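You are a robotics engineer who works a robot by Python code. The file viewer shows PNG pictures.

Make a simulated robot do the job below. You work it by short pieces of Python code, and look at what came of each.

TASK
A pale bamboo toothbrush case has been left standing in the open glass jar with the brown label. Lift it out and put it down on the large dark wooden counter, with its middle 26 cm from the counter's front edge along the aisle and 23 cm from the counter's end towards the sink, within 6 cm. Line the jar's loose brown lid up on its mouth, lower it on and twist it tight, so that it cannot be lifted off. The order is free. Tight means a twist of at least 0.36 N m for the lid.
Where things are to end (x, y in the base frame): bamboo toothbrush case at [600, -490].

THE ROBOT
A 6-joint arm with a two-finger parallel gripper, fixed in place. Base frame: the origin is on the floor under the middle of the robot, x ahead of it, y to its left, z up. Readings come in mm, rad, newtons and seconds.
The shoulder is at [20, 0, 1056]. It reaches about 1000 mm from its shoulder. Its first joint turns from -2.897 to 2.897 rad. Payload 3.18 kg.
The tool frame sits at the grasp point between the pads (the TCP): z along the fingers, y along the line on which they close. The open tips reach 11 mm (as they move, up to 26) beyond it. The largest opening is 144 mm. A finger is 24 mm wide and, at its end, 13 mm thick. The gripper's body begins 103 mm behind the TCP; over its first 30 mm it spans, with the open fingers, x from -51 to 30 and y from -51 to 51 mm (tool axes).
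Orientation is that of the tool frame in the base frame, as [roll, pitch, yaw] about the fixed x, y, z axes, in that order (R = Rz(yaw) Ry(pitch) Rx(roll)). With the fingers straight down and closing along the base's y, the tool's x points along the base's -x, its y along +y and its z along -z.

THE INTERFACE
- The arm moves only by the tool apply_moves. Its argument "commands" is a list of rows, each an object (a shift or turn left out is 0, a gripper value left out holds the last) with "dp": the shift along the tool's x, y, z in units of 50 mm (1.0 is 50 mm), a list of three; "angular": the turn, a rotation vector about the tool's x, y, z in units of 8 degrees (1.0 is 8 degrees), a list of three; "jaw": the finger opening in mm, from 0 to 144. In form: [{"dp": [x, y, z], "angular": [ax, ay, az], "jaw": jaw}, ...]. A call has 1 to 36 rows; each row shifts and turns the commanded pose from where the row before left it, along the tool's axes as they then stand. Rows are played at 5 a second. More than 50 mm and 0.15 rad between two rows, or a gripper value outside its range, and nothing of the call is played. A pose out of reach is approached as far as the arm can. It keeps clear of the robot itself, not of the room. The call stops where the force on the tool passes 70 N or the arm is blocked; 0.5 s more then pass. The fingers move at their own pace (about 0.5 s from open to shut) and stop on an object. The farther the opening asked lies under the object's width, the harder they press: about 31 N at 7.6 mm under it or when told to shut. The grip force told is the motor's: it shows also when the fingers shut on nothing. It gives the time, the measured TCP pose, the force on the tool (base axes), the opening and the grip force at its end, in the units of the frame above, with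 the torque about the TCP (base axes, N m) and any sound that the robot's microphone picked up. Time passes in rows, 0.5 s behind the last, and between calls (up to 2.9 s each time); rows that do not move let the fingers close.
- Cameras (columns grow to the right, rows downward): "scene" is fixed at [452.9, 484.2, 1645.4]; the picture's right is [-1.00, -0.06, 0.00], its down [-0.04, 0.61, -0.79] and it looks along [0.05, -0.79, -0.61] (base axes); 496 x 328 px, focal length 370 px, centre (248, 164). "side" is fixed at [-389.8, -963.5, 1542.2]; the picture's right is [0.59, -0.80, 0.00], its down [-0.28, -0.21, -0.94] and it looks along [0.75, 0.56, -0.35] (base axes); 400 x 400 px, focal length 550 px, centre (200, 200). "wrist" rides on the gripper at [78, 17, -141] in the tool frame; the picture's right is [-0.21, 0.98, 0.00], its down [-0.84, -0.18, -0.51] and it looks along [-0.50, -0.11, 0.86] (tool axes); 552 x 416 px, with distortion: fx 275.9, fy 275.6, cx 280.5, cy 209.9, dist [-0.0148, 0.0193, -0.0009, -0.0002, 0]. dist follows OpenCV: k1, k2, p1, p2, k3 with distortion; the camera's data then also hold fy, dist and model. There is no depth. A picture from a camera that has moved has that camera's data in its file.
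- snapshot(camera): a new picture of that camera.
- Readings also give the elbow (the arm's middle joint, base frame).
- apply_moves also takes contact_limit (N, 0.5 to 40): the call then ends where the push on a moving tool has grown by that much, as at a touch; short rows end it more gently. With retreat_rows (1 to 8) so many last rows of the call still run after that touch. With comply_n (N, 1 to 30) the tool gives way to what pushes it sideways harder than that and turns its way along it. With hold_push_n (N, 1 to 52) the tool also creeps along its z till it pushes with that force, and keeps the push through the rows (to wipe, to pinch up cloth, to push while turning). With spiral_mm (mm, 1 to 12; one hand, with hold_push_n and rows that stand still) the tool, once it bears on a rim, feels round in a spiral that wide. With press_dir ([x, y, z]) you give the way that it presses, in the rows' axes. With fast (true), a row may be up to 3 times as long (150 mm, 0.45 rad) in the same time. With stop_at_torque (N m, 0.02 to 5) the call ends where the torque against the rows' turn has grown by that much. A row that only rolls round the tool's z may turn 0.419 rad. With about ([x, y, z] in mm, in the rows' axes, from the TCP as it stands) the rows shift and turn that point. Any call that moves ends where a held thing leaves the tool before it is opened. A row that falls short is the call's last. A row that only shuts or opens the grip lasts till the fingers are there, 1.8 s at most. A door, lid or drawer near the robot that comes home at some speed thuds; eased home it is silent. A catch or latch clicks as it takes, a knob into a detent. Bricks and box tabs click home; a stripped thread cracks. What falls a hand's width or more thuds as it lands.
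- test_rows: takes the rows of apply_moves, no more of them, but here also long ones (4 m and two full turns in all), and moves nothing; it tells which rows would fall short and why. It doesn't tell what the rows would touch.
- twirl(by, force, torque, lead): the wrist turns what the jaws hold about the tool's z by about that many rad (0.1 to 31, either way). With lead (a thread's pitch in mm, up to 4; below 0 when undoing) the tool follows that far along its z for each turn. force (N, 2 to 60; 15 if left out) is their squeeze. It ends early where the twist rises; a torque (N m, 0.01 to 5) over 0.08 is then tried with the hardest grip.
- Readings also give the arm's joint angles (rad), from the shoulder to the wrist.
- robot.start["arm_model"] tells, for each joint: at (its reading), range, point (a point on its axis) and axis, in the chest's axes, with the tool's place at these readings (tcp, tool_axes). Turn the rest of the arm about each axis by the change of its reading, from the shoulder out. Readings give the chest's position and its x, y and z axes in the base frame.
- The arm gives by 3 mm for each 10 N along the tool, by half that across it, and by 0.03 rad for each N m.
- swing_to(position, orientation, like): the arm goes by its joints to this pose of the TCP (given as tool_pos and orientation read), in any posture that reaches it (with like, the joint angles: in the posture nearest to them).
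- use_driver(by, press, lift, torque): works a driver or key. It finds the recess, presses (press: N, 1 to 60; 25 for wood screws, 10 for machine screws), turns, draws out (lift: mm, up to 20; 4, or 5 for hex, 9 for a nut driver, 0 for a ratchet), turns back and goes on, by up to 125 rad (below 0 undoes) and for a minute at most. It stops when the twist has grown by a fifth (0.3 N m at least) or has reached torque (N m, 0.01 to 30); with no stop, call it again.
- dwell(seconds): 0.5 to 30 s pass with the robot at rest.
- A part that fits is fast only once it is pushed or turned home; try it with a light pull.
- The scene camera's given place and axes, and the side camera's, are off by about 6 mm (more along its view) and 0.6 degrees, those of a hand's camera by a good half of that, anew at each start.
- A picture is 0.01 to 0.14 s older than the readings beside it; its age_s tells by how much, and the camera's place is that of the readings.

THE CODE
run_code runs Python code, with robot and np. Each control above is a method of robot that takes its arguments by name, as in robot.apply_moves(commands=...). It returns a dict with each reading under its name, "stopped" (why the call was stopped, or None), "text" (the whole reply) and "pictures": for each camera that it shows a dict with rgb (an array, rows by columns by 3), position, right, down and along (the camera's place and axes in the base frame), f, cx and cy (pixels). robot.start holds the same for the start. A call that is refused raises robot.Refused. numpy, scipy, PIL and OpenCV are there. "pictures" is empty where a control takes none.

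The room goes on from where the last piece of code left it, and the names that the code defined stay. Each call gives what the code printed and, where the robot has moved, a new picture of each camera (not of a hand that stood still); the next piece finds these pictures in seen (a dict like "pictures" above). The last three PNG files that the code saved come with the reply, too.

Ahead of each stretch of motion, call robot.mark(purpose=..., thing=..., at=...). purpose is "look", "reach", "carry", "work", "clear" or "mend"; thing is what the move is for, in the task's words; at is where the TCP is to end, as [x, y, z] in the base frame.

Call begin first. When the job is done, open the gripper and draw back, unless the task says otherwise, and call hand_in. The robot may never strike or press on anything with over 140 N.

Request:
begin()

```text
The code runs in /workdir/runs/start0.
clock: 0.0
tool_pos: [319.6, -20.3, 957.3]
orientation: [-3.139, 0.005, 3.14]
wrist_force: [1.3, 1.3, 0.3]
ft_torque: [0.02, 0.0, 0.0]
width: 144.0
gripper_force: 0.1
joint angles: [0.066, 0.023, 0.0, 2.391, -0.002, 0.723, -0.063]
elbow: [65.8, -4.9, 1447.8]
chest position: [0.1, 0.7, 1056.6]
chest axes: [[1.0, -0.0001, -0.0001], [0.0001, 1.0, 0.0], [0.0001, 0.0, 1.0]]
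at 0 s; pictures: scene, wrist, side
```

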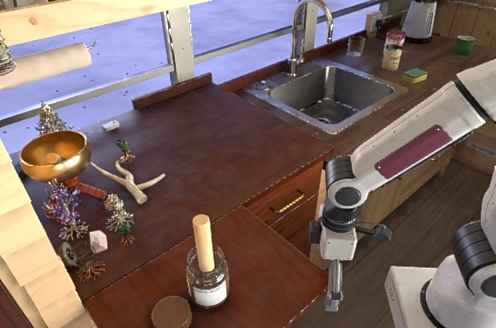

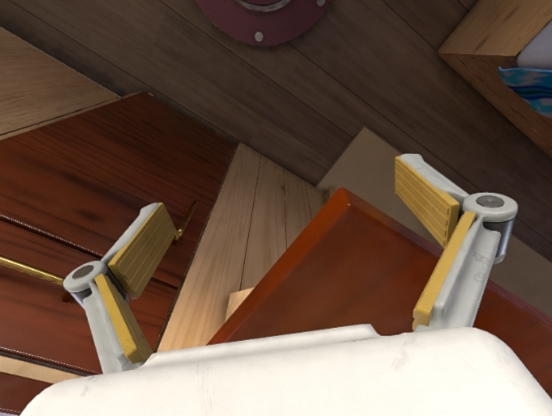

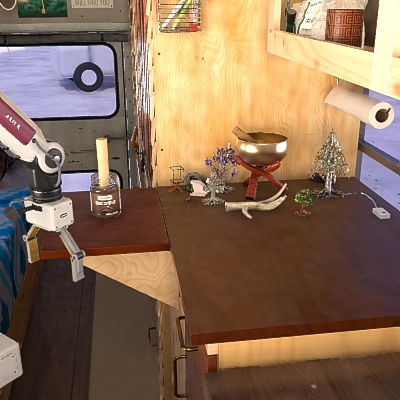

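```python
from PIL import Image
import cv2, json
S=robot.start
print(S.keys())
print(S['text'])
print(S['arm_model'])
for k,p in S['pictures'].items():
    print(k,{a:b for a,b in p.items() if a!='rgb'})
def up(p,name,box=None,s=3):
    im=Image.fromarray(p['rgb'] if isinstance(p,dict) else p)
    if box: im=im.crop(box)
    im.resize((im.width*s,im.height*s),Image.BICUBIC).save(name)
up(S['pictures']['scene'],'a.png',None,3)
up(S['pictures']['side'],'b.png',None,3)
up(S['pictures']['scene'],'c.png',(130,200,260,328),8)
```

```text
dict_keys(['stopped', 'text', 'clock', 'tool_pos', 'orientation', 'wrist_force', 'ft_torque', 'width', 'gripper_force', 'joint angles', 'elbow', 'chest position', 'chest axes', 'pictures', 'arm_model'])
clock: 0.0
tool_pos: [319.6, -20.3, 957.3]
orientation: [-3.139, 0.005, 3.14]
wrist_force: [1.3, 1.3, 0.3]
ft_torque: [0.02, 0.0, 0.0]
width: 144.0
gripper_force: 0.1
joint angles: [0.066, 0.023, 0.0, 2.391, -0.002, 0.723, -0.063]
elbow: [65.8, -4.9, 1447.8]
chest position: [0.1, 0.7, 1056.6]
chest axes: [[1.0, -0.0001, -0.0001], [0.0001, 1.0, 0.0], [0.0001, 0.0, 1.0]]
{'at': [0.06562, 0.02217, 0.0, 2.39093, -0.00262, 0.72292, -0.06231], 'range': [[-2.86234, 2.86234], [-1.46608, 2.05949], [0.0, 0.0], [0.03491, 2.56563], [-2.86234, 2.86234], [-2.00713, 0.95993], [-3.00197, 3.00197]], 'point': [[19.9, 0.0, -168.4], [19.9, 0.0, 0.0], [22.6, -0.2, 118.0], [66.8, -3.1, 392.5], [166.9, -9.7, 337.6], [318.9, -19.7, 166.9], [319.3, -19.9, 96.9]], 'axis': [[0.0001, 0.0, -1.0], [0.0657, 0.9978, 0.0], [0.0, 0.0, 0.0], [0.0657, 0.9978, 0.0], [0.6643, -0.0437, -0.7462], [0.0638, 0.998, -0.0017], [0.0053, -0.002, -1.0]], 'slides': [False, False, False, False, False, False, False], 'tcp': [320.3, -20.3, -99.1], 'tool_axes': [[-1.0, 0.0014, -0.0053], [0.0015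, 1.0, -0.002], [0.0053, -0.002, -1.0]]}
scene {'position': array([ 452.9,  484.2, 1645.4]), 'right': array([-0.9982, -0.0604,  0.    ]), 'down': array([-0.0369,  0.6087, -0.7925]), 'along': array([ 0.0479, -0.7911, -0.6099]), 'f': 370.1, 'cx': 248.0, 'cy': 164.0, 'age_s': 0.127}
wrist {'position': array([ 242.4,   -3.5, 1097.4]), 'right': array([ 0.2094,  0.9779, -0.0012]), 'down': array([ 0.8393, -0.179 ,  0.5134]), 'along': array([ 0.5017, -0.1086, -0.8581]), 'f': 275.9, 'cx': 280.5, 'cy': 209.9, 'fy': 275.6, 'dist': array([-0.0148,  0.0193, -0.0009, -0.0002,  0.    ]), 'model': 'radial', 'age_s': 0.13}
side {'position': array([-389.8, -963.5, 1542.2]), 'right': array([ 0.5947, -0.804 ,  0.    ]), 'down': array([-0.2797, -0.2069, -0.9375]), 'along': array([ 0.7538,  0.5575, -0.3479]), 'f': 549.5, 'cx': 200.0, 'cy': 200.0, 'age_s': 0.1}
at 0 s; pictures: a.png, b.png, c.png
```

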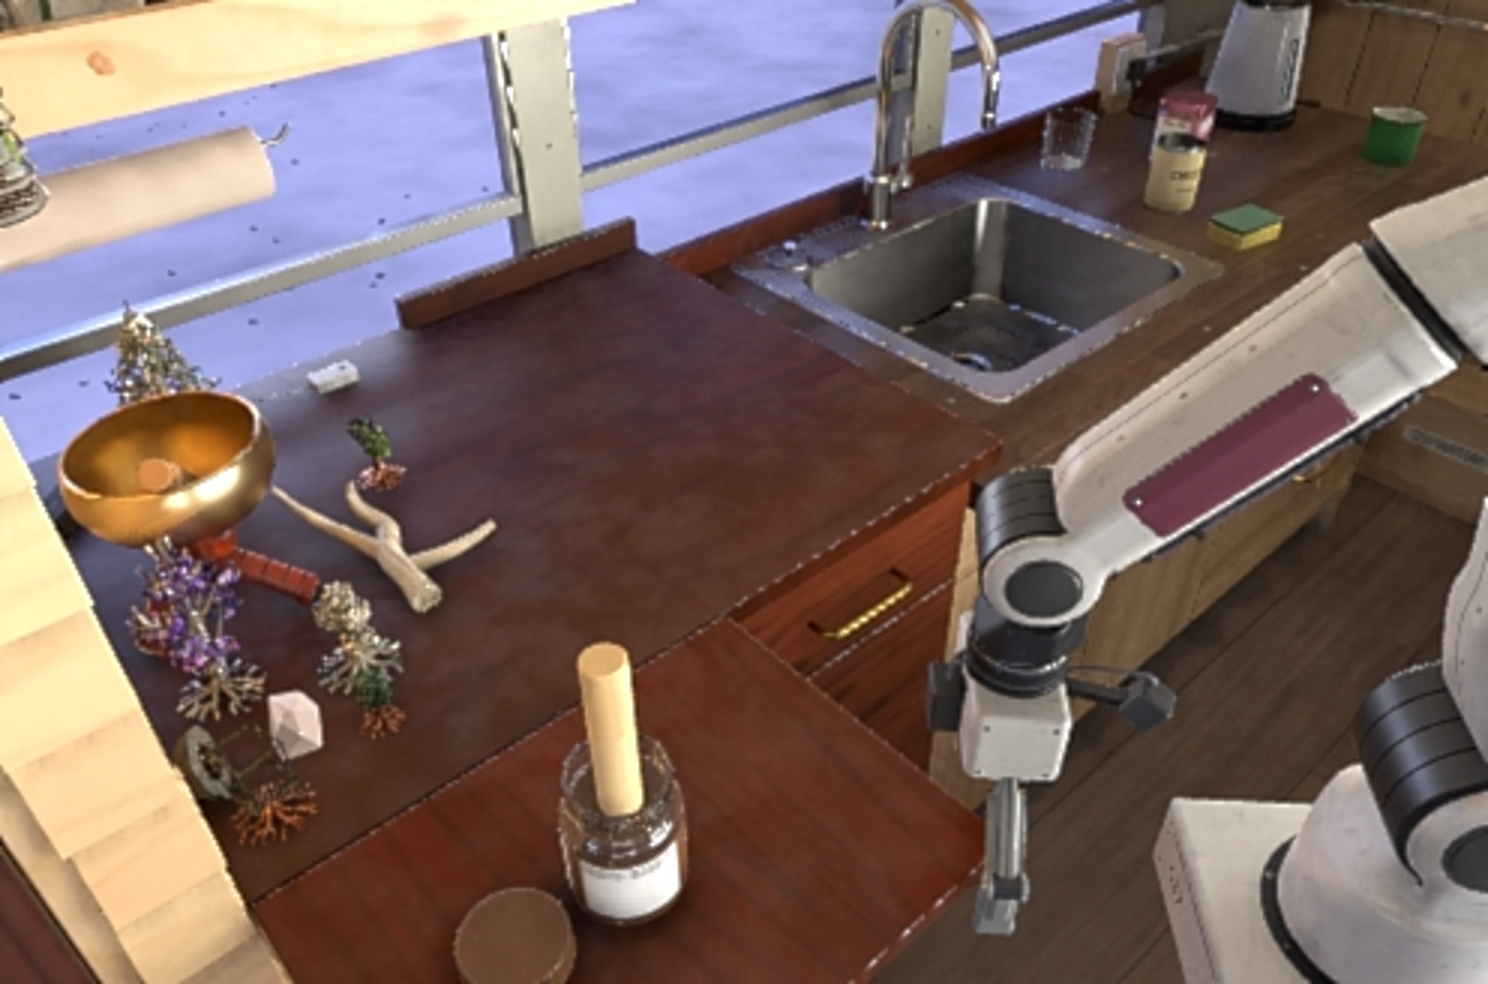

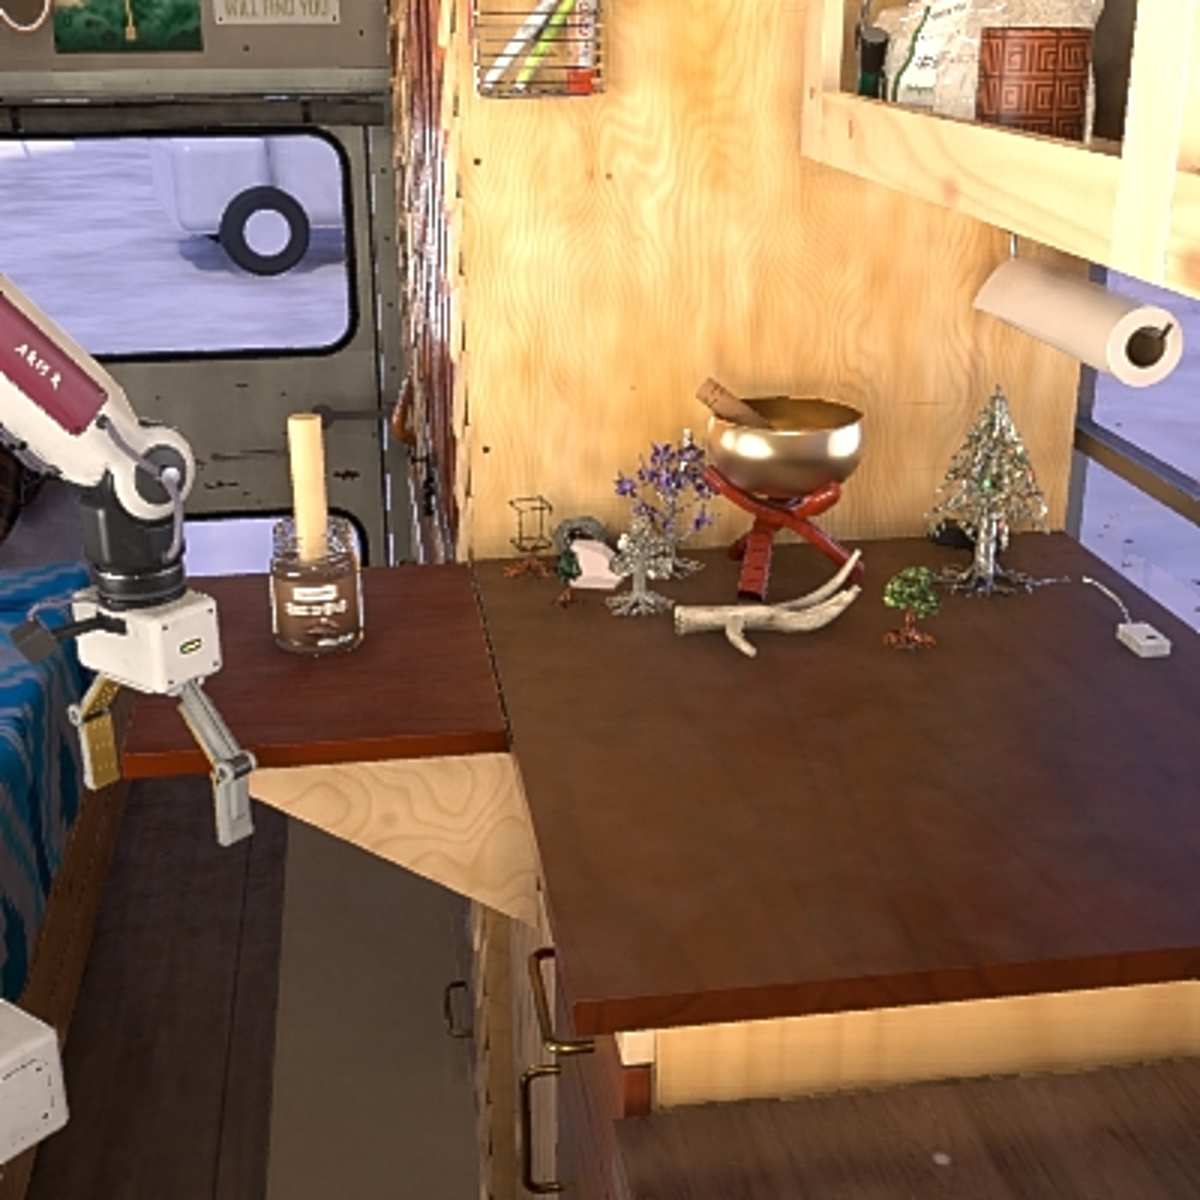

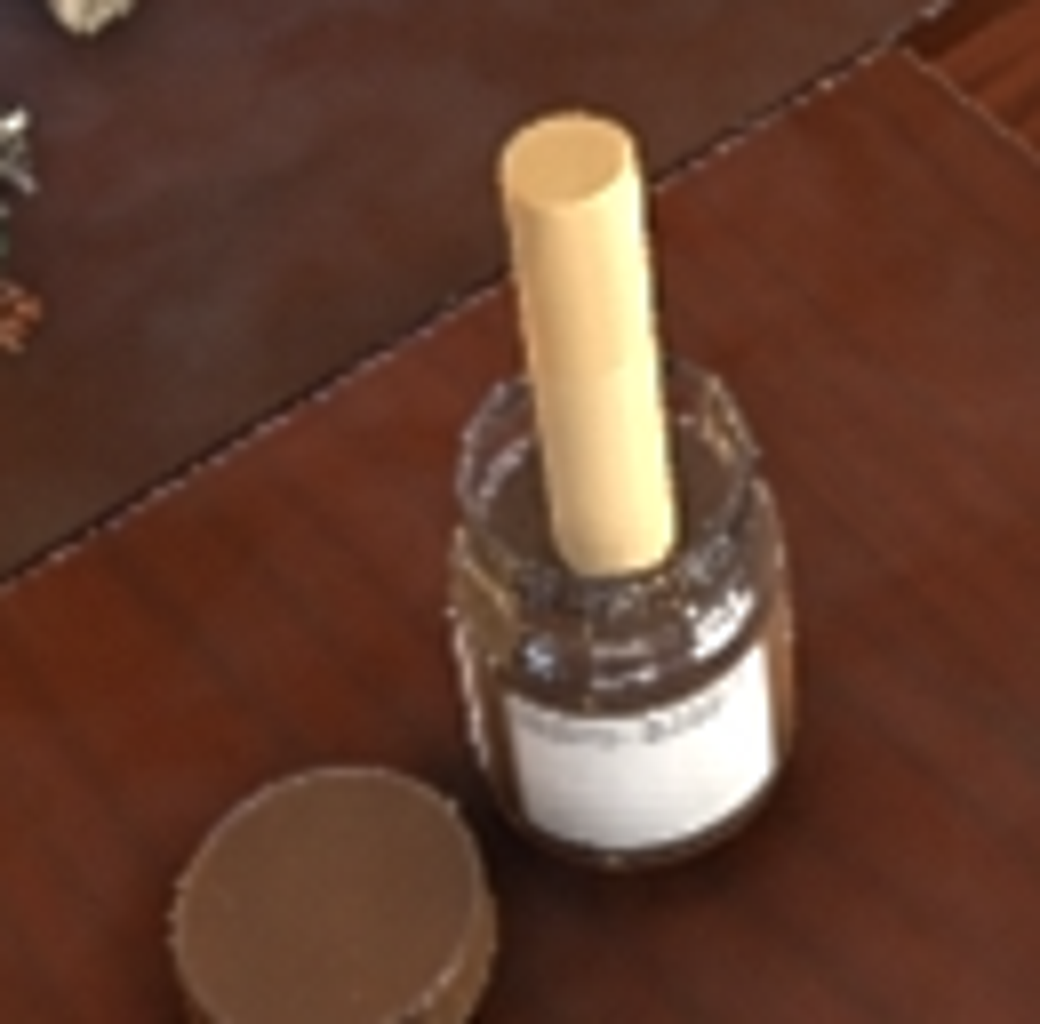

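```python
P=S['pictures']
def avg(cam,n=6):
    L=[robot.snapshot(camera=cam)['pictures'][cam] for i in range(n)]
    p=dict(L[0]); p['rgb']=np.mean([l['rgb'] for l in L],0).round().astype(np.uint8); return p
sc0=avg('scene'); sd0=avg('side'); wr0=avg('wrist',3)
up(sd0,'a.png',(70,125,150,230),10)
up(sc0,'b.png',(140,205,240,328),10)
def ray(p,u,v):
    if 'dist' in p:
        K=np.array([[p['f'],0,p['cx']],[0,p['fy'],p['cy']],[0,0,1]])
        x,y=cv2.undistortPoints(np.array([[[u,v]]],float),K,np.array(p['dist']))[0,0]
    else: x,y=(u-p['cx'])/p['f'],(v-p['cy'])/p['f']
    d=p['along']+x*p['right']+y*p['down']
    return np.array(p['position'],float),d/np.linalg.norm(d)
def tri(*rs):
    A=np.zeros((3,3));b=np.zeros(3)
    for o,d in rs:
        M=np.eye(3)-np.outer(d,d);A+=M;b+=M@o
    X=np.linalg.solve(A,b)
    return X.round(1),[round(float(np.linalg.norm(np.cross(X-o,d))),1) for o,d in rs]
def onz(p,u,v,z):
    o,d=ray(p,u,v);return (o+d*(z-o[2])/d[2]).round(1)
def proj(p,X):
    X=np.atleast_2d(X)-p['position']
    c=np.stack([X@p['right'],X@p['down'],X@p['along']],1)
    if 'dist' in p:
        K=np.array([[p['f'],0,p['cx']],[0,p['fy'],p['cy']],[0,0,1]])
        return cv2.projectPoints(c.astype(float),np.zeros(3),np.zeros(3),K,np.array(p['dist']))[0][:,0]
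    return np.stack([p['cx']+p['f']*c[:,0]/c[:,2],p['cy']+p['f']*c[:,1]/c[:,2]],1)
print('case top',tri(ray(sc0,130+567/8,200+160/8),ray(sd0,304/3,416/3)))
print('counter corner',tri(ray(sc0,1000/3,442/3),ray(sd0,577/3,1003/3)))
print('table/counter',tri(ray(sc0,730/3,617/3),ray(sd0,507/3,730/3)))
print('table corner',tri(ray(wr0,343,190),ray(sd0,122/3,755/3)))
print('batt',tri(ray(sc0,333/3,372/3),ray(sd0,1143/3,632/3)))
print('antler',tri(ray(sc0,428/3,600/3),ray(sd0,678/3,620/3)))
print(robot.snapshot(camera='side')['text'])
```

```text
case top (array([ 560. ,   56.5, 1198.2]), [4.1, 4.1])
counter corner (array([ 250.2, -468.9,  991.7]), [4.7, 4.7])
table/counter (array([ 511.1, -198.9,  990.9]), [7.3, 7.3])
table corner (array([305.6,  10. , 990.8]), [4.8, 4.8])
batt (array([ 973.7, -543.7, 1006.7]), [6.7, 6.7])
antler (array([ 765.8, -191.3, 1002.9]), [6.2, 6.2])
taken
at 0 s; pictures: a.png, b.png
```

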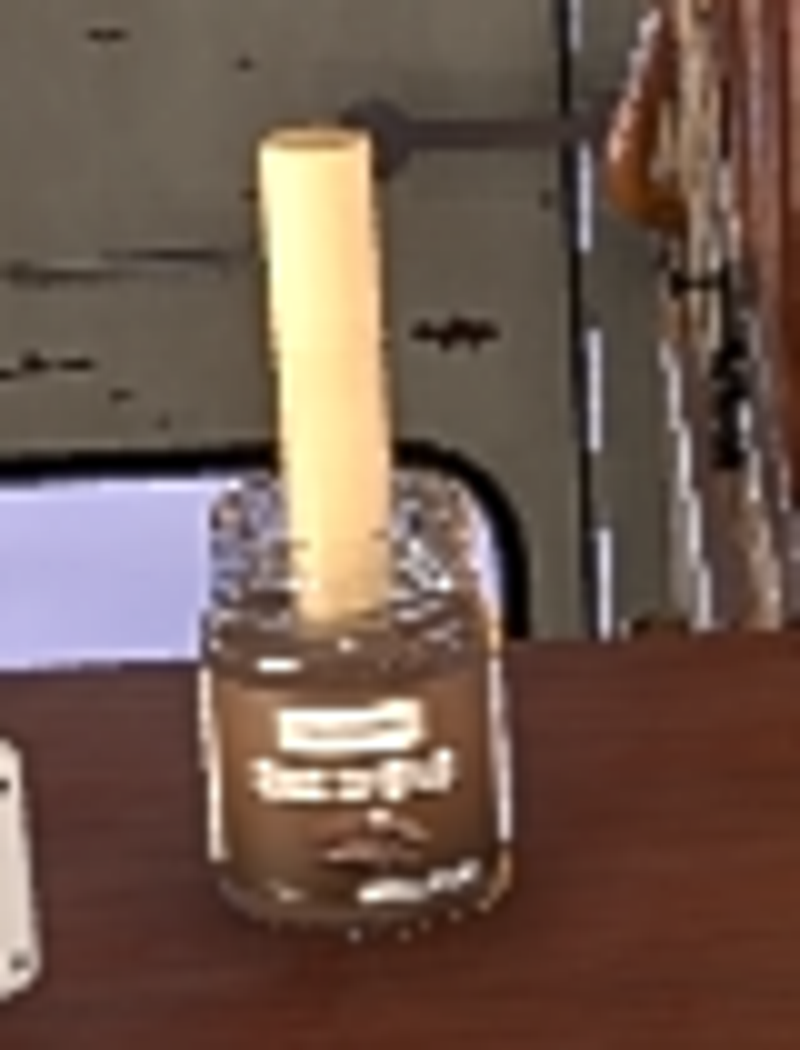

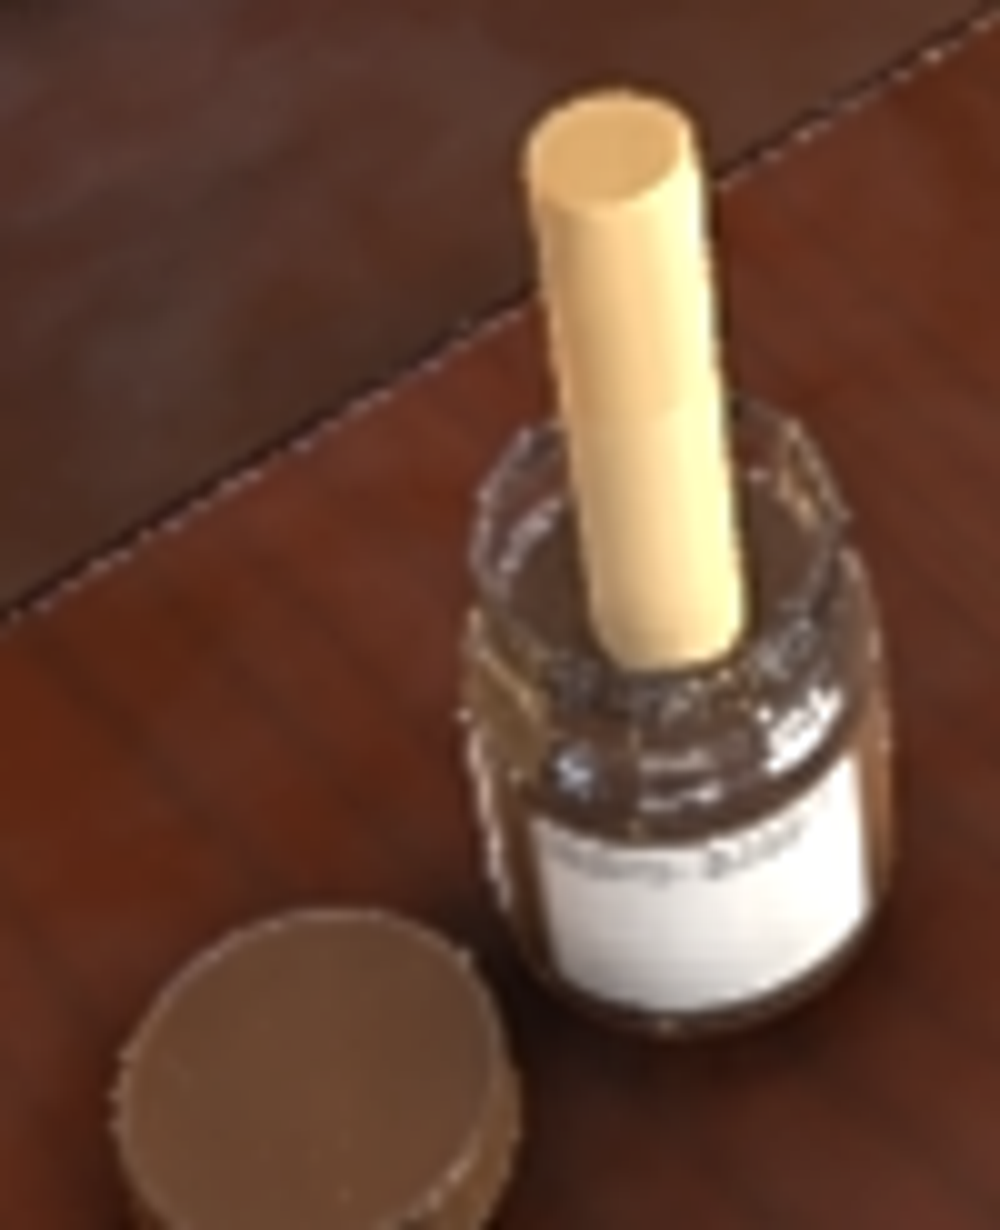

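```python
from scipy.spatial.transform import Rotation as Rot, Slerp
from scipy.optimize import least_squares
np.set_printoptions(suppress=True,precision=3,linewidth=150)
AM=S['arm_model']; q0=np.array(AM['at']); RNG=np.array(AM['range']); CH=np.array(S['chest position'])
PT=np.array(AM['point']); AX=np.array(AM['axis']); TA=np.array(AM['tool_axes']).T
TA=Rot.from_matrix(TA).as_matrix()
def fk(q,pts=False):
    R=np.eye(3);t=np.zeros(3);L=[]
    for i in range(7):
        L.append(R@PT[i]+t+CH)
        if i==2: continue
        Ri=Rot.from_rotvec(AX[i]/np.linalg.norm(AX[i])*(q[i]-q0[i])).as_matrix()
        t=R@(PT[i]-Ri@PT[i])+t; R=R@Ri
    if pts: return np.array(L)
    return R@np.array(AM['tcp'])+t+CH,R@TA
IDX=[0,1,3,4,5,6]
def ik(p,R,qs,lim=True):
    def f(x):
        q=np.zeros(7);q[IDX]=x;pp,RR=fk(q)
        return np.r_[(pp-p),300*Rot.from_matrix(RR@R.T).as_rotvec()]
    x0=np.array(qs,float)[IDX]
    if lim: r=least_squares(f,np.clip(x0,RNG[IDX,0]+1e-4,RNG[IDX,1]-1e-4),bounds=(RNG[IDX,0],RNG[IDX,1]))
    else: r=least_squares(f,x0)
    q=np.zeros(7);q[IDX]=r.x;return q,np.linalg.norm(r.fun)
def Rt(tilt,az):
    t=np.radians(tilt);z=np.array([np.sin(t),0,-np.cos(t)]);y=np.array([0,1.,0])
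    return Rot.from_euler('z',az,degrees=True).as_matrix()@np.stack([np.cross(y,z),y,z],1)
def pose(r): return np.array(r['tool_pos'],float),Rot.from_euler('xyz',r['orientation']).as_matrix()
def row(p0,R0,p1,R1,jaw=None):
    d={'dp':(R0.T@(p1-p0)/50).tolist(),'angular':(np.degrees(Rot.from_matrix(R0.T@R1).as_rotvec())/8).tolist()}
    if jaw is not None:d['jaw']=float(jaw)
    return d
print('lid',onz(sc0,171,312.5,1008),onz(sc0,151.5,316,1008),onz(sc0,190.5,310,1008))
print('mouth',tri(ray(sc0,205.3,259),ray(sd0,103.7,175)))
print('table far',onz(sc0,252/3,905/3,991),onz(sd0,470/3,562/3,991),onz(sd0,190/3,577/3,991))
print('target px',proj(sc0,np.array([600,-490,991.])),proj(sd0,np.array([600,-490,991.])))
p0,R0=pose(S)
p1=np.array([320,-20,1020.]);p2=np.array([560,56,1095.])
print(robot.test_rows(commands=[row(p0,R0,p1,R0),row(p1,R0,p2,Rt(0,0))])['text'])
for tilt in [0,10,15,20,25,30,35,40,45,55,65,80]:
    ok=[];q=q0.copy()
    for az in range(0,130,5):
        q,e=ik(p2,Rt(tilt,6+az),q)
        if e<1: ok.append(az); ql=q
        else: break
    print(tilt,ok[-1:] ,ql if ok else e)
```

```text
lid [ 618.3  117.2 1008. ] [ 652.6  126.2 1008. ] [ 583.1  110.  1008. ]
mouth (array([ 560.3,   58.5, 1099.9]), [5.3, 5.3])
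table far [797.6  95.1 991. ] [815.3  93.4 991. ] [614.1 288.2 991. ]
target px [[220.328 138.901]] [[295.073 264.895]]
would fall short: row 2 (row 2: joint 5 at its end (1 is at the shoulder); short by 231.0 mm and 0.017 rad; no clear posture reaches the last pose from here; it does with the tool turned by [-0.524, 0.0, 0.0] rad about the base axes)
0 [] 70.11359409842541
10 [] 25.493282570205103
15 [] 3.138213429961286
20 [30] [-0.004  0.259  0.     1.67   0.25   0.94  -0.744]
25 [40] [ 0.055  0.256  0.     1.702  0.41   0.93  -1.063]
30 [45] [ 0.105  0.254  0.     1.737  0.553  0.924 -1.283]
35 [50] [ 0.155  0.267  0.     1.757  0.69   0.955 -1.496]
40 [50] [ 0.192  0.262  0.     1.809  0.82   0.942 -1.627]
45 [50] [ 0.227  0.263  0.     1.858  0.952  0.945 -1.762]
55 [115] [ 0.199  0.878  0.     0.897 -2.41  -2.007  0.925]
65 [105] [ 0.265  0.847  0.     1.079 -2.243 -1.933  0.944]
80 [100] [ 0.311  0.895  0.     1.188 -2.045 -1.974  0.907]
at 0 s; pictures: scene, wrist, side
```

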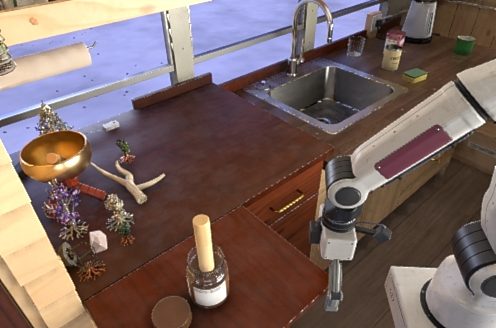

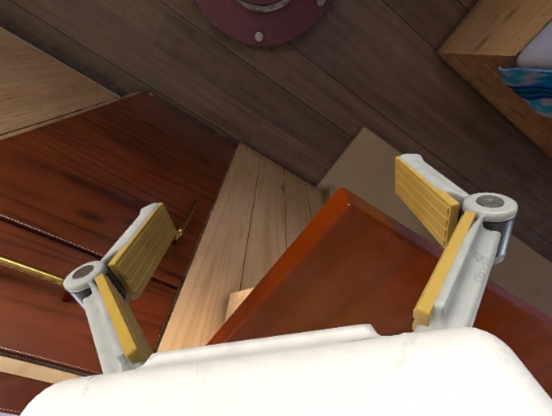

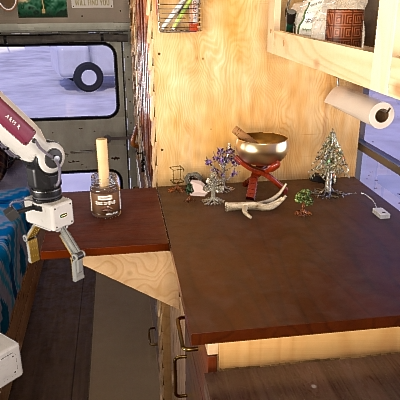

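```python
FL=np.diag([-1.,-1,1])
def best(p,R,seeds):
    for s in seeds:
        q,e=ik(p,R,s)
        if e<0.5: return q
    return None
seeds=[[-0.3,0.7,0,1.1,s5,-1.4,s7] for s5 in (2.5,-2.5) for s7 in (-1.5,1.5)]
for name,p in (('lid',np.array([618,122,1018.])),('jar',np.array([560,63,1110.]))):
  for tilt in (22,26,30,35,40,45):
    for fl in (0,1):
        ok=[]
        for az in range(10,-170,-5):
            q=best(p,Rt(tilt,az)@(FL if fl else np.eye(3)),([ok[-1][1]] if ok else [])+seeds[:2])
            if q is not None: ok.append((az,q))
        if ok: print(name,tilt,'camtop' if fl else 'cambot',len(ok),ok[0],ok[-1])
```

```text
lid 22 cambot 21 (-15, array([-0.285,  0.46 ,  0.   ,  1.609,  2.855, -0.761, -2.417])) (-115, array([-0.319,  0.916,  0.   ,  0.771,  2.862, -1.719, -0.82 ]))
lid 22 camtop 21 (-15, array([-0.285,  0.46 ,  0.   ,  1.61 ,  2.855, -0.76 ,  0.724])) (-115, array([-0.319,  0.917,  0.   ,  0.77 ,  2.862, -1.719,  2.322]))
lid 26 cambot 24 (-10, array([-0.285,  0.423,  0.   ,  1.696,  2.809, -0.638, -2.452])) (-125, array([-0.315,  1.071,  0.   ,  0.477,  2.854, -1.95 , -0.703]))
lid 26 camtop 24 (-10, array([-0.285,  0.423,  0.   ,  1.696,  2.809, -0.638,  0.689])) (-125, array([-0.315,  1.072,  0.   ,  0.476,  2.854, -1.951,  2.438]))
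lid 30 cambot 25 (0, array([-0.255,  0.381,  0.   ,  1.793,  2.862, -0.475, -2.669])) (-120, array([-0.342,  1.12 ,  0.   ,  0.401,  2.776, -2.007, -0.796]))
lid 30 camtop 25 (0, array([-0.255,  0.38 ,  0.   ,  1.793,  2.862, -0.474,  0.473])) (-120, array([-0.342,  1.12 ,  0.   ,  0.401,  2.776, -2.007,  2.346]))
lid 35 cambot 24 (5, array([-0.238,  0.349,  0.   ,  1.886,  2.859, -0.313, -2.748])) (-110, array([-0.387,  1.075,  0.   ,  0.533,  2.669, -1.933, -0.915]))
lid 35 camtop 24 (5, array([-0.238,  0.349,  0.   ,  1.887,  2.858, -0.313,  0.394])) (-110, array([-0.387,  1.075,  0.   ,  0.532,  2.67 , -1.933,  2.227]))
lid 40 cambot 23 (5, array([-0.244,  0.33 ,  0.   ,  1.967,  2.558, -0.183, -2.446])) (-105, array([-0.42 ,  1.078,  0.   ,  0.567,  2.58 , -1.924, -0.971]))
lid 40 camtop 23 (5, array([-0.244,  0.33 ,  0.   ,  1.967,  2.558, -0.183,  0.697])) (-105, array([-0.42 ,  1.079,  0.   ,  0.567,  2.58 , -1.925,  2.17 ]))
lid 45 cambot 23 (10, array([-0.212,  0.316,  0.   ,  2.047,  1.345, -0.027, -1.318])) (-100, array([-0.452,  1.064,  0.   ,  0.643,  2.494, -1.891, -1.007]))
lid 45 camtop 23 (10, array([-0.212,  0.316,  0.   ,  2.047,  1.337, -0.027,  1.831])) (-100, array([-0.453,  1.064,  0.   ,  0.643,  2.494, -1.891,  2.135]))
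jar 22 cambot 19 (-25, array([-0.228,  0.241,  0.   ,  1.66 ,  2.854, -0.953, -2.344])) (-115, array([-0.256,  0.631,  0.   ,  1.038,  2.846, -1.718, -0.885]))
jar 22 camtop 19 (-25, array([-0.228,  0.24 ,  0.   ,  1.661,  2.854, -0.953,  0.798])) (-115, array([-0.256,  0.631,  0.   ,  1.038,  2.846, -1.719,  2.256]))
jar 26 cambot 24 (-15, array([-0.213,  0.185,  0.   ,  1.759,  2.861, -0.808, -2.512])) (-130, array([-0.242,  0.75 ,  0.   ,  0.844,  2.862, -1.911, -0.676]))
jar 26 camtop 24 (-15, array([-0.213,  0.185,  0.   ,  1.76 ,  2.861, -0.808,  0.63 ])) (-130, array([-0.242,  0.75 ,  0.   ,  0.844,  2.862, -1.911,  2.466]))
jar 30 cambot 25 (-10, array([-0.206,  0.144,  0.   ,  1.84 ,  2.845, -0.687, -2.576])) (-130, array([-0.257,  0.805,  0.   ,  0.764,  2.819, -1.993, -0.686]))
jar 30 camtop 25 (-10, array([-0.206,  0.144,  0.   ,  1.84 ,  2.845, -0.687,  0.566])) (-130, array([-0.257,  0.805,  0.   ,  0.764,  2.819, -1.993,  2.456]))
jar 35 cambot 24 (-5, array([-0.192,  0.1  ,  0.   ,  1.935,  2.827, -0.537, -2.637])) (-120, array([-0.306,  0.798,  0.   ,  0.815,  2.708, -1.969, -0.821]))
jar 35 camtop 24 (-5, array([-0.192,  0.1  ,  0.   ,  1.935,  2.827, -0.536,  0.504])) (-120, array([-0.306,  0.798,  0.   ,  0.815,  2.708, -1.969,  2.32 ]))
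jar 40 cambot 24 (0, array([-0.167,  0.063,  0.   ,  2.025,  2.847, -0.378, -2.738])) (-115, array([-0.341,  0.809,  0.   ,  0.835,  2.62 , -1.975, -0.884]))
jar 40 camtop 24 (0, array([-0.167,  0.062,  0.   ,  2.025,  2.847, -0.377,  0.404])) (-115, array([-0.341,  0.81 ,  0.   ,  0.835,  2.62 , -1.975,  2.258]))
jar 45 cambot 23 (0, array([-0.175,  0.039,  0.   ,  2.104,  2.626, -0.253, -2.515])) (-110, array([-0.377,  0.809,  0.   ,  0.881,  2.532, -1.962, -0.933]))
jar 45 camtop 23 (0, array([-0.175,  0.039,  0.   ,  2.104,  2.625, -0.253,  0.627])) (-110, array([-0.377,  0.809,  0.   ,  0.881,  2.532, -1.962,  2.209]))
at 0 s; pictures: none, as the robot has not moved
```

```python
from scipy.ndimage import gaussian_filter1d
last=S
def path(wps,step=35,astep=0.12,blend=15,start=None):
    """wps: list of (p,R,jaw); rounded corners, eased ends"""
    p,R=pose(last) if start is None else start
    W=[(p,R,None)]+[(np.array(a,float),b,c) for a,b,c in wps]
    s=[0]
    for a,b in zip(W,W[1:]):
        s.append(s[-1]+max(np.linalg.norm(b[0]-a[0])/step,Rot.from_matrix(a[1].T@b[1]).magnitude()/astep,1e-3))
    s=np.array(s);N=600;t=np.linspace(0,s[-1],N)
    Pp=np.stack([np.interp(t,s,[w[0][k] for w in W]) for k in range(3)],1)
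    Q=Slerp(s,Rot.from_matrix([w[1] for w in W]))(t).as_quat()
    for i in range(1,N):
        if Q[i]@Q[i-1]<0:Q[i]*=-1
    X=np.c_[Pp,Q]
    if blend and len(W)>2:
        sg=blend/step/s[-1]*N
        E=np.r_[2*X[0]-X[:0:-1],X,2*X[-1]-X[-2::-1]]
        X=gaussian_filter1d(E,sg,axis=0)[N-1:2*N-1]
    n=int(np.ceil(s[-1]+1.2));w=np.ones(n)
    if n>2:w[0]=w[-1]=0.4
    u=np.r_[0,np.cumsum(w)]/w.sum()*s[-1]
    out=[]
    js=[last['width']]
    for w_ in W[1:]: js.append(js[-1] if w_[2] is None else w_[2])
    anyj=any(w_[2] is not None for w_ in W)
    for ui in u:
        x=np.array([np.interp(ui,t,X[:,k]) for k in range(7)])
        out.append((x[:3],Rot.from_quat(x[3:]).as_matrix(),min(144,float(np.interp(ui,s,js))) if anyj else None))
    return out
def rows(ps): return [row(a[0],a[1],b[0],b[1],b[2]) for a,b in zip(ps,ps[1:])]
def check(ps,v=False):
    q=np.array(last['joint angles']);worst=0
    for p,R,j in ps:
        q,e=ik(p,R,q);worst=max(worst,e)
        if v:print(p.round(0),q,round(e,1),j)
    print('rows',len(ps)-1,'ik worst',round(worst,1),'q end',q,'|',robot.test_rows(commands=rows(ps))['text']);return worst
def go(ps,extra=[],**k):
    global last
    last=robot.apply_moves(commands=rows(ps)+extra,**k);print(last['text']);return last
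Rc=Rt(50,6); G=np.array([560,57,1160.]); pre=G-90*Rc[:,2]
ps=path([([314,-20,1035],Rt(10,0),144),([390,15,1180],Rt(38,3),110),(pre,Rc,80)])
if check(ps,True)<2:
    robot.mark(purpose='reach',thing='bamboo toothbrush case',at=G.tolist())
    go(ps)
```

```text
[320. -20. 957.] [ 0.068  0.021  0.     2.393 -0.004  0.722 -0.063] 0.0 144
[319. -20. 971.] [ 0.07  -0.026  0.     2.396  0.     0.738 -0.069] 0.0 144
[ 316.  -20. 1004.] [ 0.076 -0.137  0.     2.394  0.01   0.779 -0.082] 0.0 144
[ 318.  -19. 1036.] [ 0.078 -0.233  0.     2.379  0.02   0.813 -0.092] 0.0 143.6176637942073
[ 330.  -13. 1065.] [ 0.061 -0.296  0.     2.351  0.03   0.81  -0.09 ] 0.0 136.8660658540906
[ 345.   -6. 1094.] [ 0.04  -0.343  0.     2.321  0.036  0.79  -0.081] 0.0 130.11446791397393
[ 360.    1. 1123.] [ 0.018 -0.38   0.     2.291  0.037  0.76  -0.07 ] 0.0 123.36286997385722
[ 375.    8. 1152.] [-0.005 -0.41   0.     2.262  0.033  0.721 -0.055] 0.0 116.61127203374053
[ 393.   16. 1177.] [-0.03  -0.419  0.     2.234  0.024  0.669 -0.037] 0.0 109.81772509797116
[ 420.   25. 1191.] [-0.056 -0.382  0.     2.201  0.016  0.596 -0.021] 0.0 101.04780595150905
[ 450.   36. 1202.] [-0.078 -0.332  0.     2.167  0.009  0.519 -0.01 ] 0.0 92.27788680504695
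[ 480.   46. 1213.] [-0.097 -0.28   0.     2.13   0.004  0.443 -0.004] 0.0 83.50796765858485
[ 491.   50. 1218.] [-0.103 -0.258  0.     2.114  0.003  0.413 -0.003] 0.0 80.0
rows 12 ik worst 0.0 q end [-0.103 -0.258  0.     2.114  0.003  0.413 -0.003] | every row is in reach
clock: 2.9
tool_pos: [491.9, 50.1, 1215.4]
orientation: [3.142, 0.872, -3.038]
wrist_force: [0.3, 0.0, -0.7]
ft_torque: [0.01, -0.01, -0.04]
width: 79.5
gripper_force: 0.0
joint angles: [-0.106, -0.258, 0.0, 2.119, -0.005, 0.407, 0.005]
elbow: [-44.2, -6.5, 1444.2]
joints allow a turn about the tool's z of: [2.967, -2.967]
chest position: [-0.0, 0.7, 1056.6]
chest axes: [[1.0, 0.0, 0.0], [0.0, 1.0, 0.0], [0.0, 0.0, 1.0]]
at 3 s; pictures: scene, wrist, side
```

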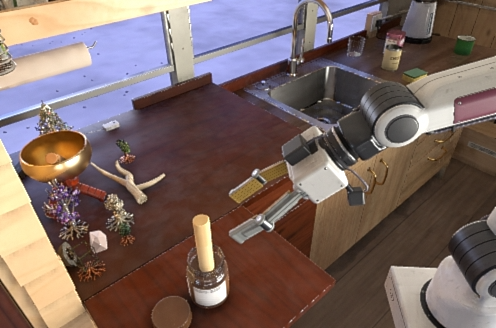

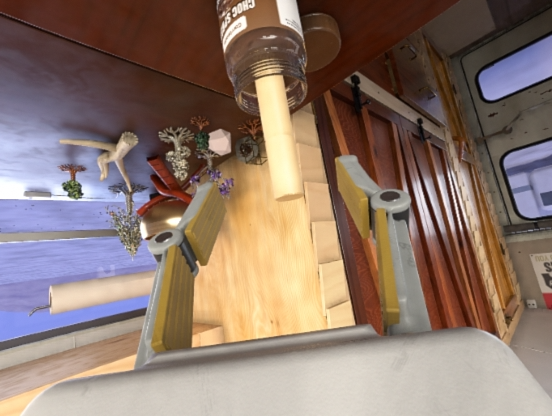

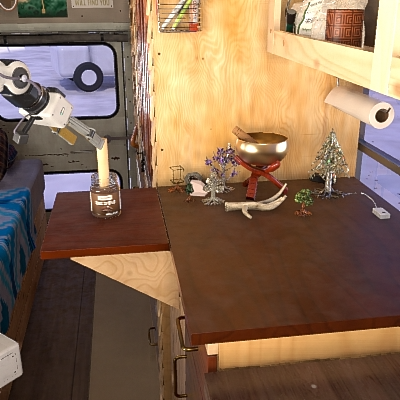

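```python
wr1=avg('wrist'); sc1=avg('scene'); sd1=avg('side'); r1=last
print({a:b for a,b in wr1.items() if a!='rgb'})
print({a:b for a,b in last['pictures']['wrist'].items() if a!='rgb'} if last['pictures'] else None)
def circ(c,r,n=72):
    a=np.linspace(0,2*np.pi,n+1);return np.array(c,float)+np.c_[r*np.cos(a),r*np.sin(a),0*a]
def over(p,name,box,s,curves=[],gam=1.0):
    a=(255*(p['rgb']/255.)**gam).astype(np.uint8)
    im=Image.fromarray(a).crop(box);im=np.array(im.resize((im.width*s,im.height*s),Image.BICUBIC))
    cols=[(0,255,0),(0,255,255),(255,0,255),(255,255,0),(80,80,255),(255,0,0)]
    for i,c in enumerate(curves):
        uv=(proj(p,c)-box[:2])*s
        for x in uv: cv2.circle(im,(int(round(x[0])),int(round(x[1]))),1,cols[i%6],-1)
    Image.fromarray(im).save(name)
C=[circ([560,57,1198],14),circ([560,57,1100],34),circ([560,57,991],38),circ([618,117,1008],36)]
over(wr1,'a.png',(190,0,370,220),5,C)
over(sc1,'b.png',(190,130,370,300),6,C)
```

```text
{'position': array([ 332.4,   49.9, 1246.3]), 'right': array([0.031, 0.987, 0.158]), 'down': array([ 0.171, -0.161,  0.972]), 'along': array([ 0.985, -0.003, -0.174]), 'f': 275.9, 'cx': 280.5, 'cy': 209.9, 'fy': 275.6, 'dist': array([-0.015,  0.019, -0.001, -0.   ,  0.   ]), 'model': 'radial', 'age_s': 0.123}
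None
at 3 s; pictures: a.png, b.png
```

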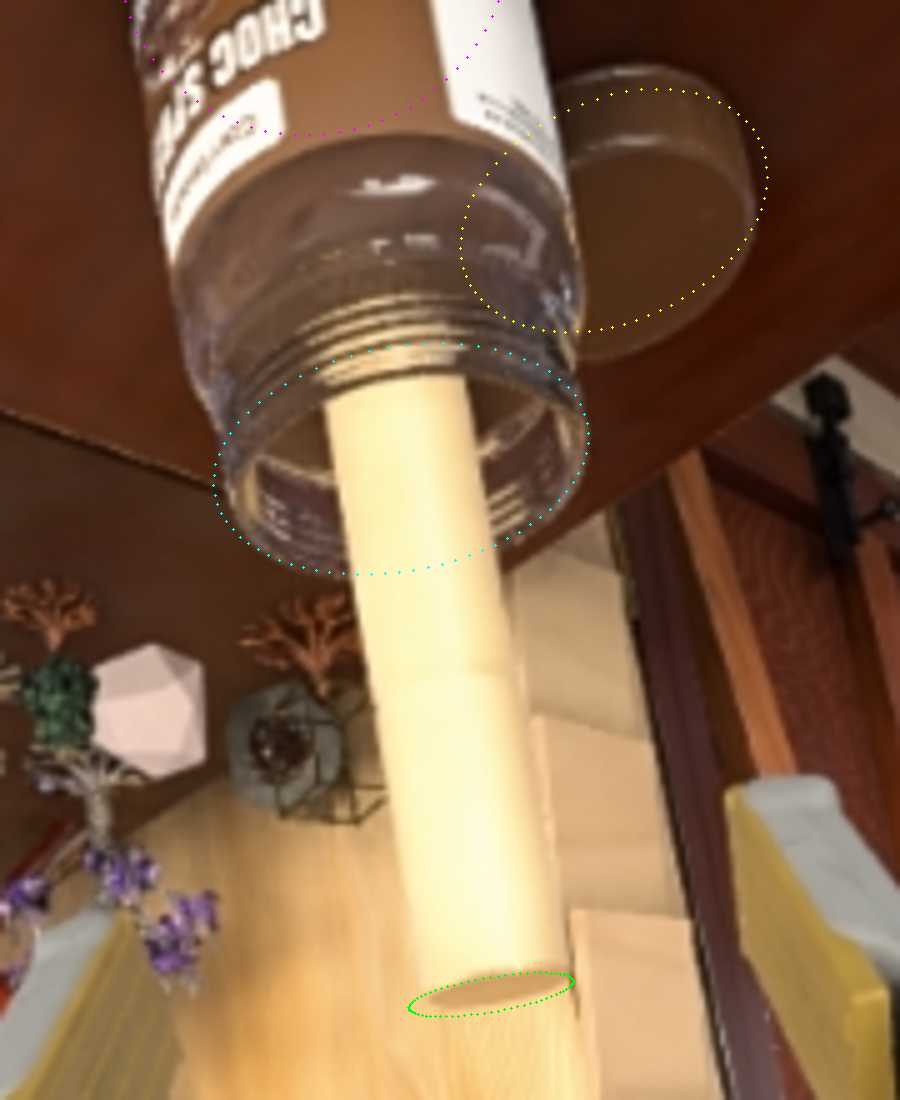

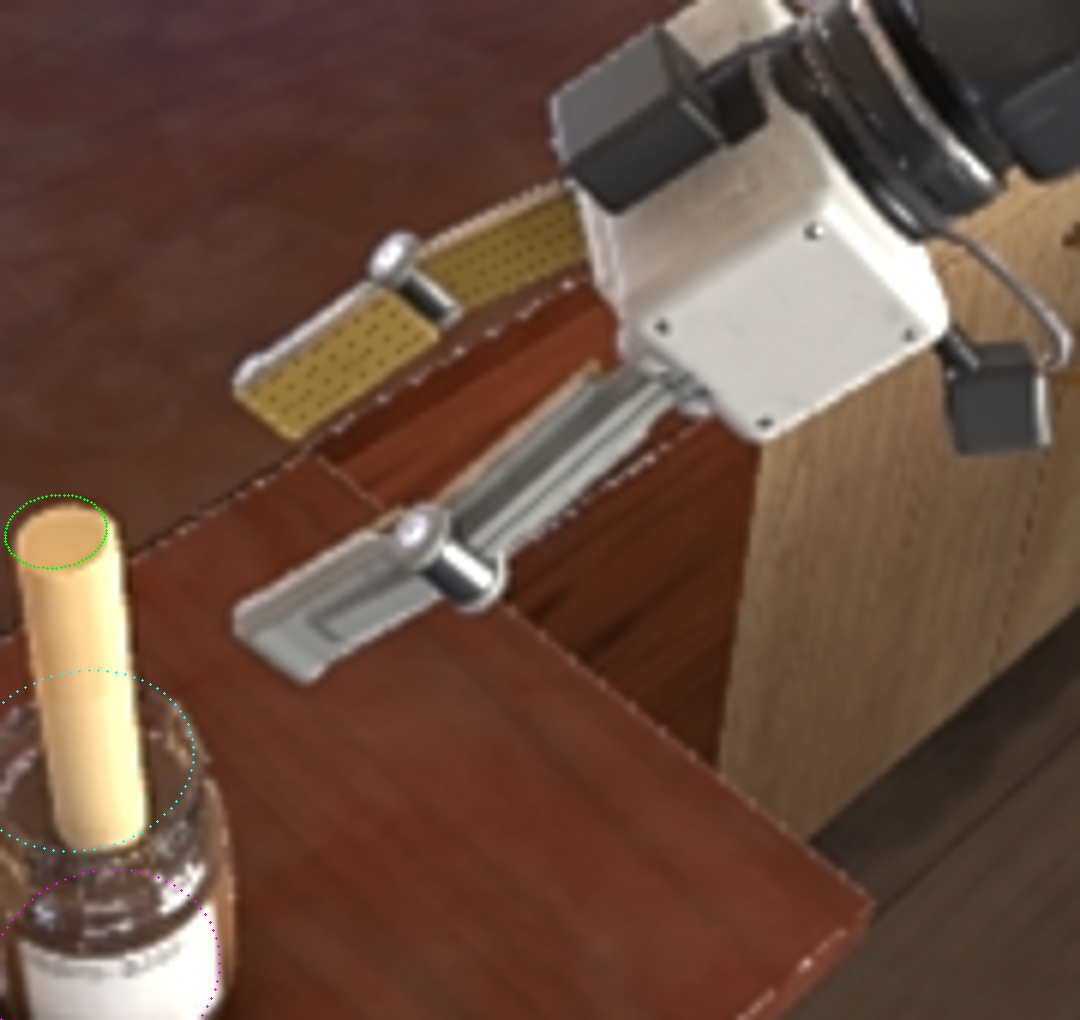

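```python
G=np.array([560,57.3,1160.])
ps=path([(G,Rc,56)],step=25)
robot.mark(purpose='reach',thing='bamboo toothbrush case',at=G.tolist())
go(ps,[{'jaw':56},{'jaw':18}])
wr2=avg('wrist'); sc2=avg('scene'); sd2=avg('side'); r2=last
over(wr2,'a.png',(150,0,420,300),4,C)
```

```text
clock: 5.0
tool_pos: [560.1, 55.6, 1162.1]
orientation: [-3.142, 0.871, -3.037]
wrist_force: [0.0, 0.0, 0.9]
mean force: [0.18, 0.43, 0.4]
ft_torque: [0.05, 0.02, 0.02]
width: 26.9
gripper_force: 24.2
joint angles: [-0.103, -0.042, 0.0, 2.082, 0.007, 0.232, -0.007]
elbow: [45.1, 3.7, 1452.7]
joints allow a turn about the tool's z of: [2.967, -2.967]
chest position: [-0.0, 0.7, 1056.6]
chest axes: [[1.0, 0.0, 0.0], [0.0, 1.0, 0.0], [0.0, 0.0, 1.0]]
at 5 s; pictures: scene, wrist, side, a.png
```

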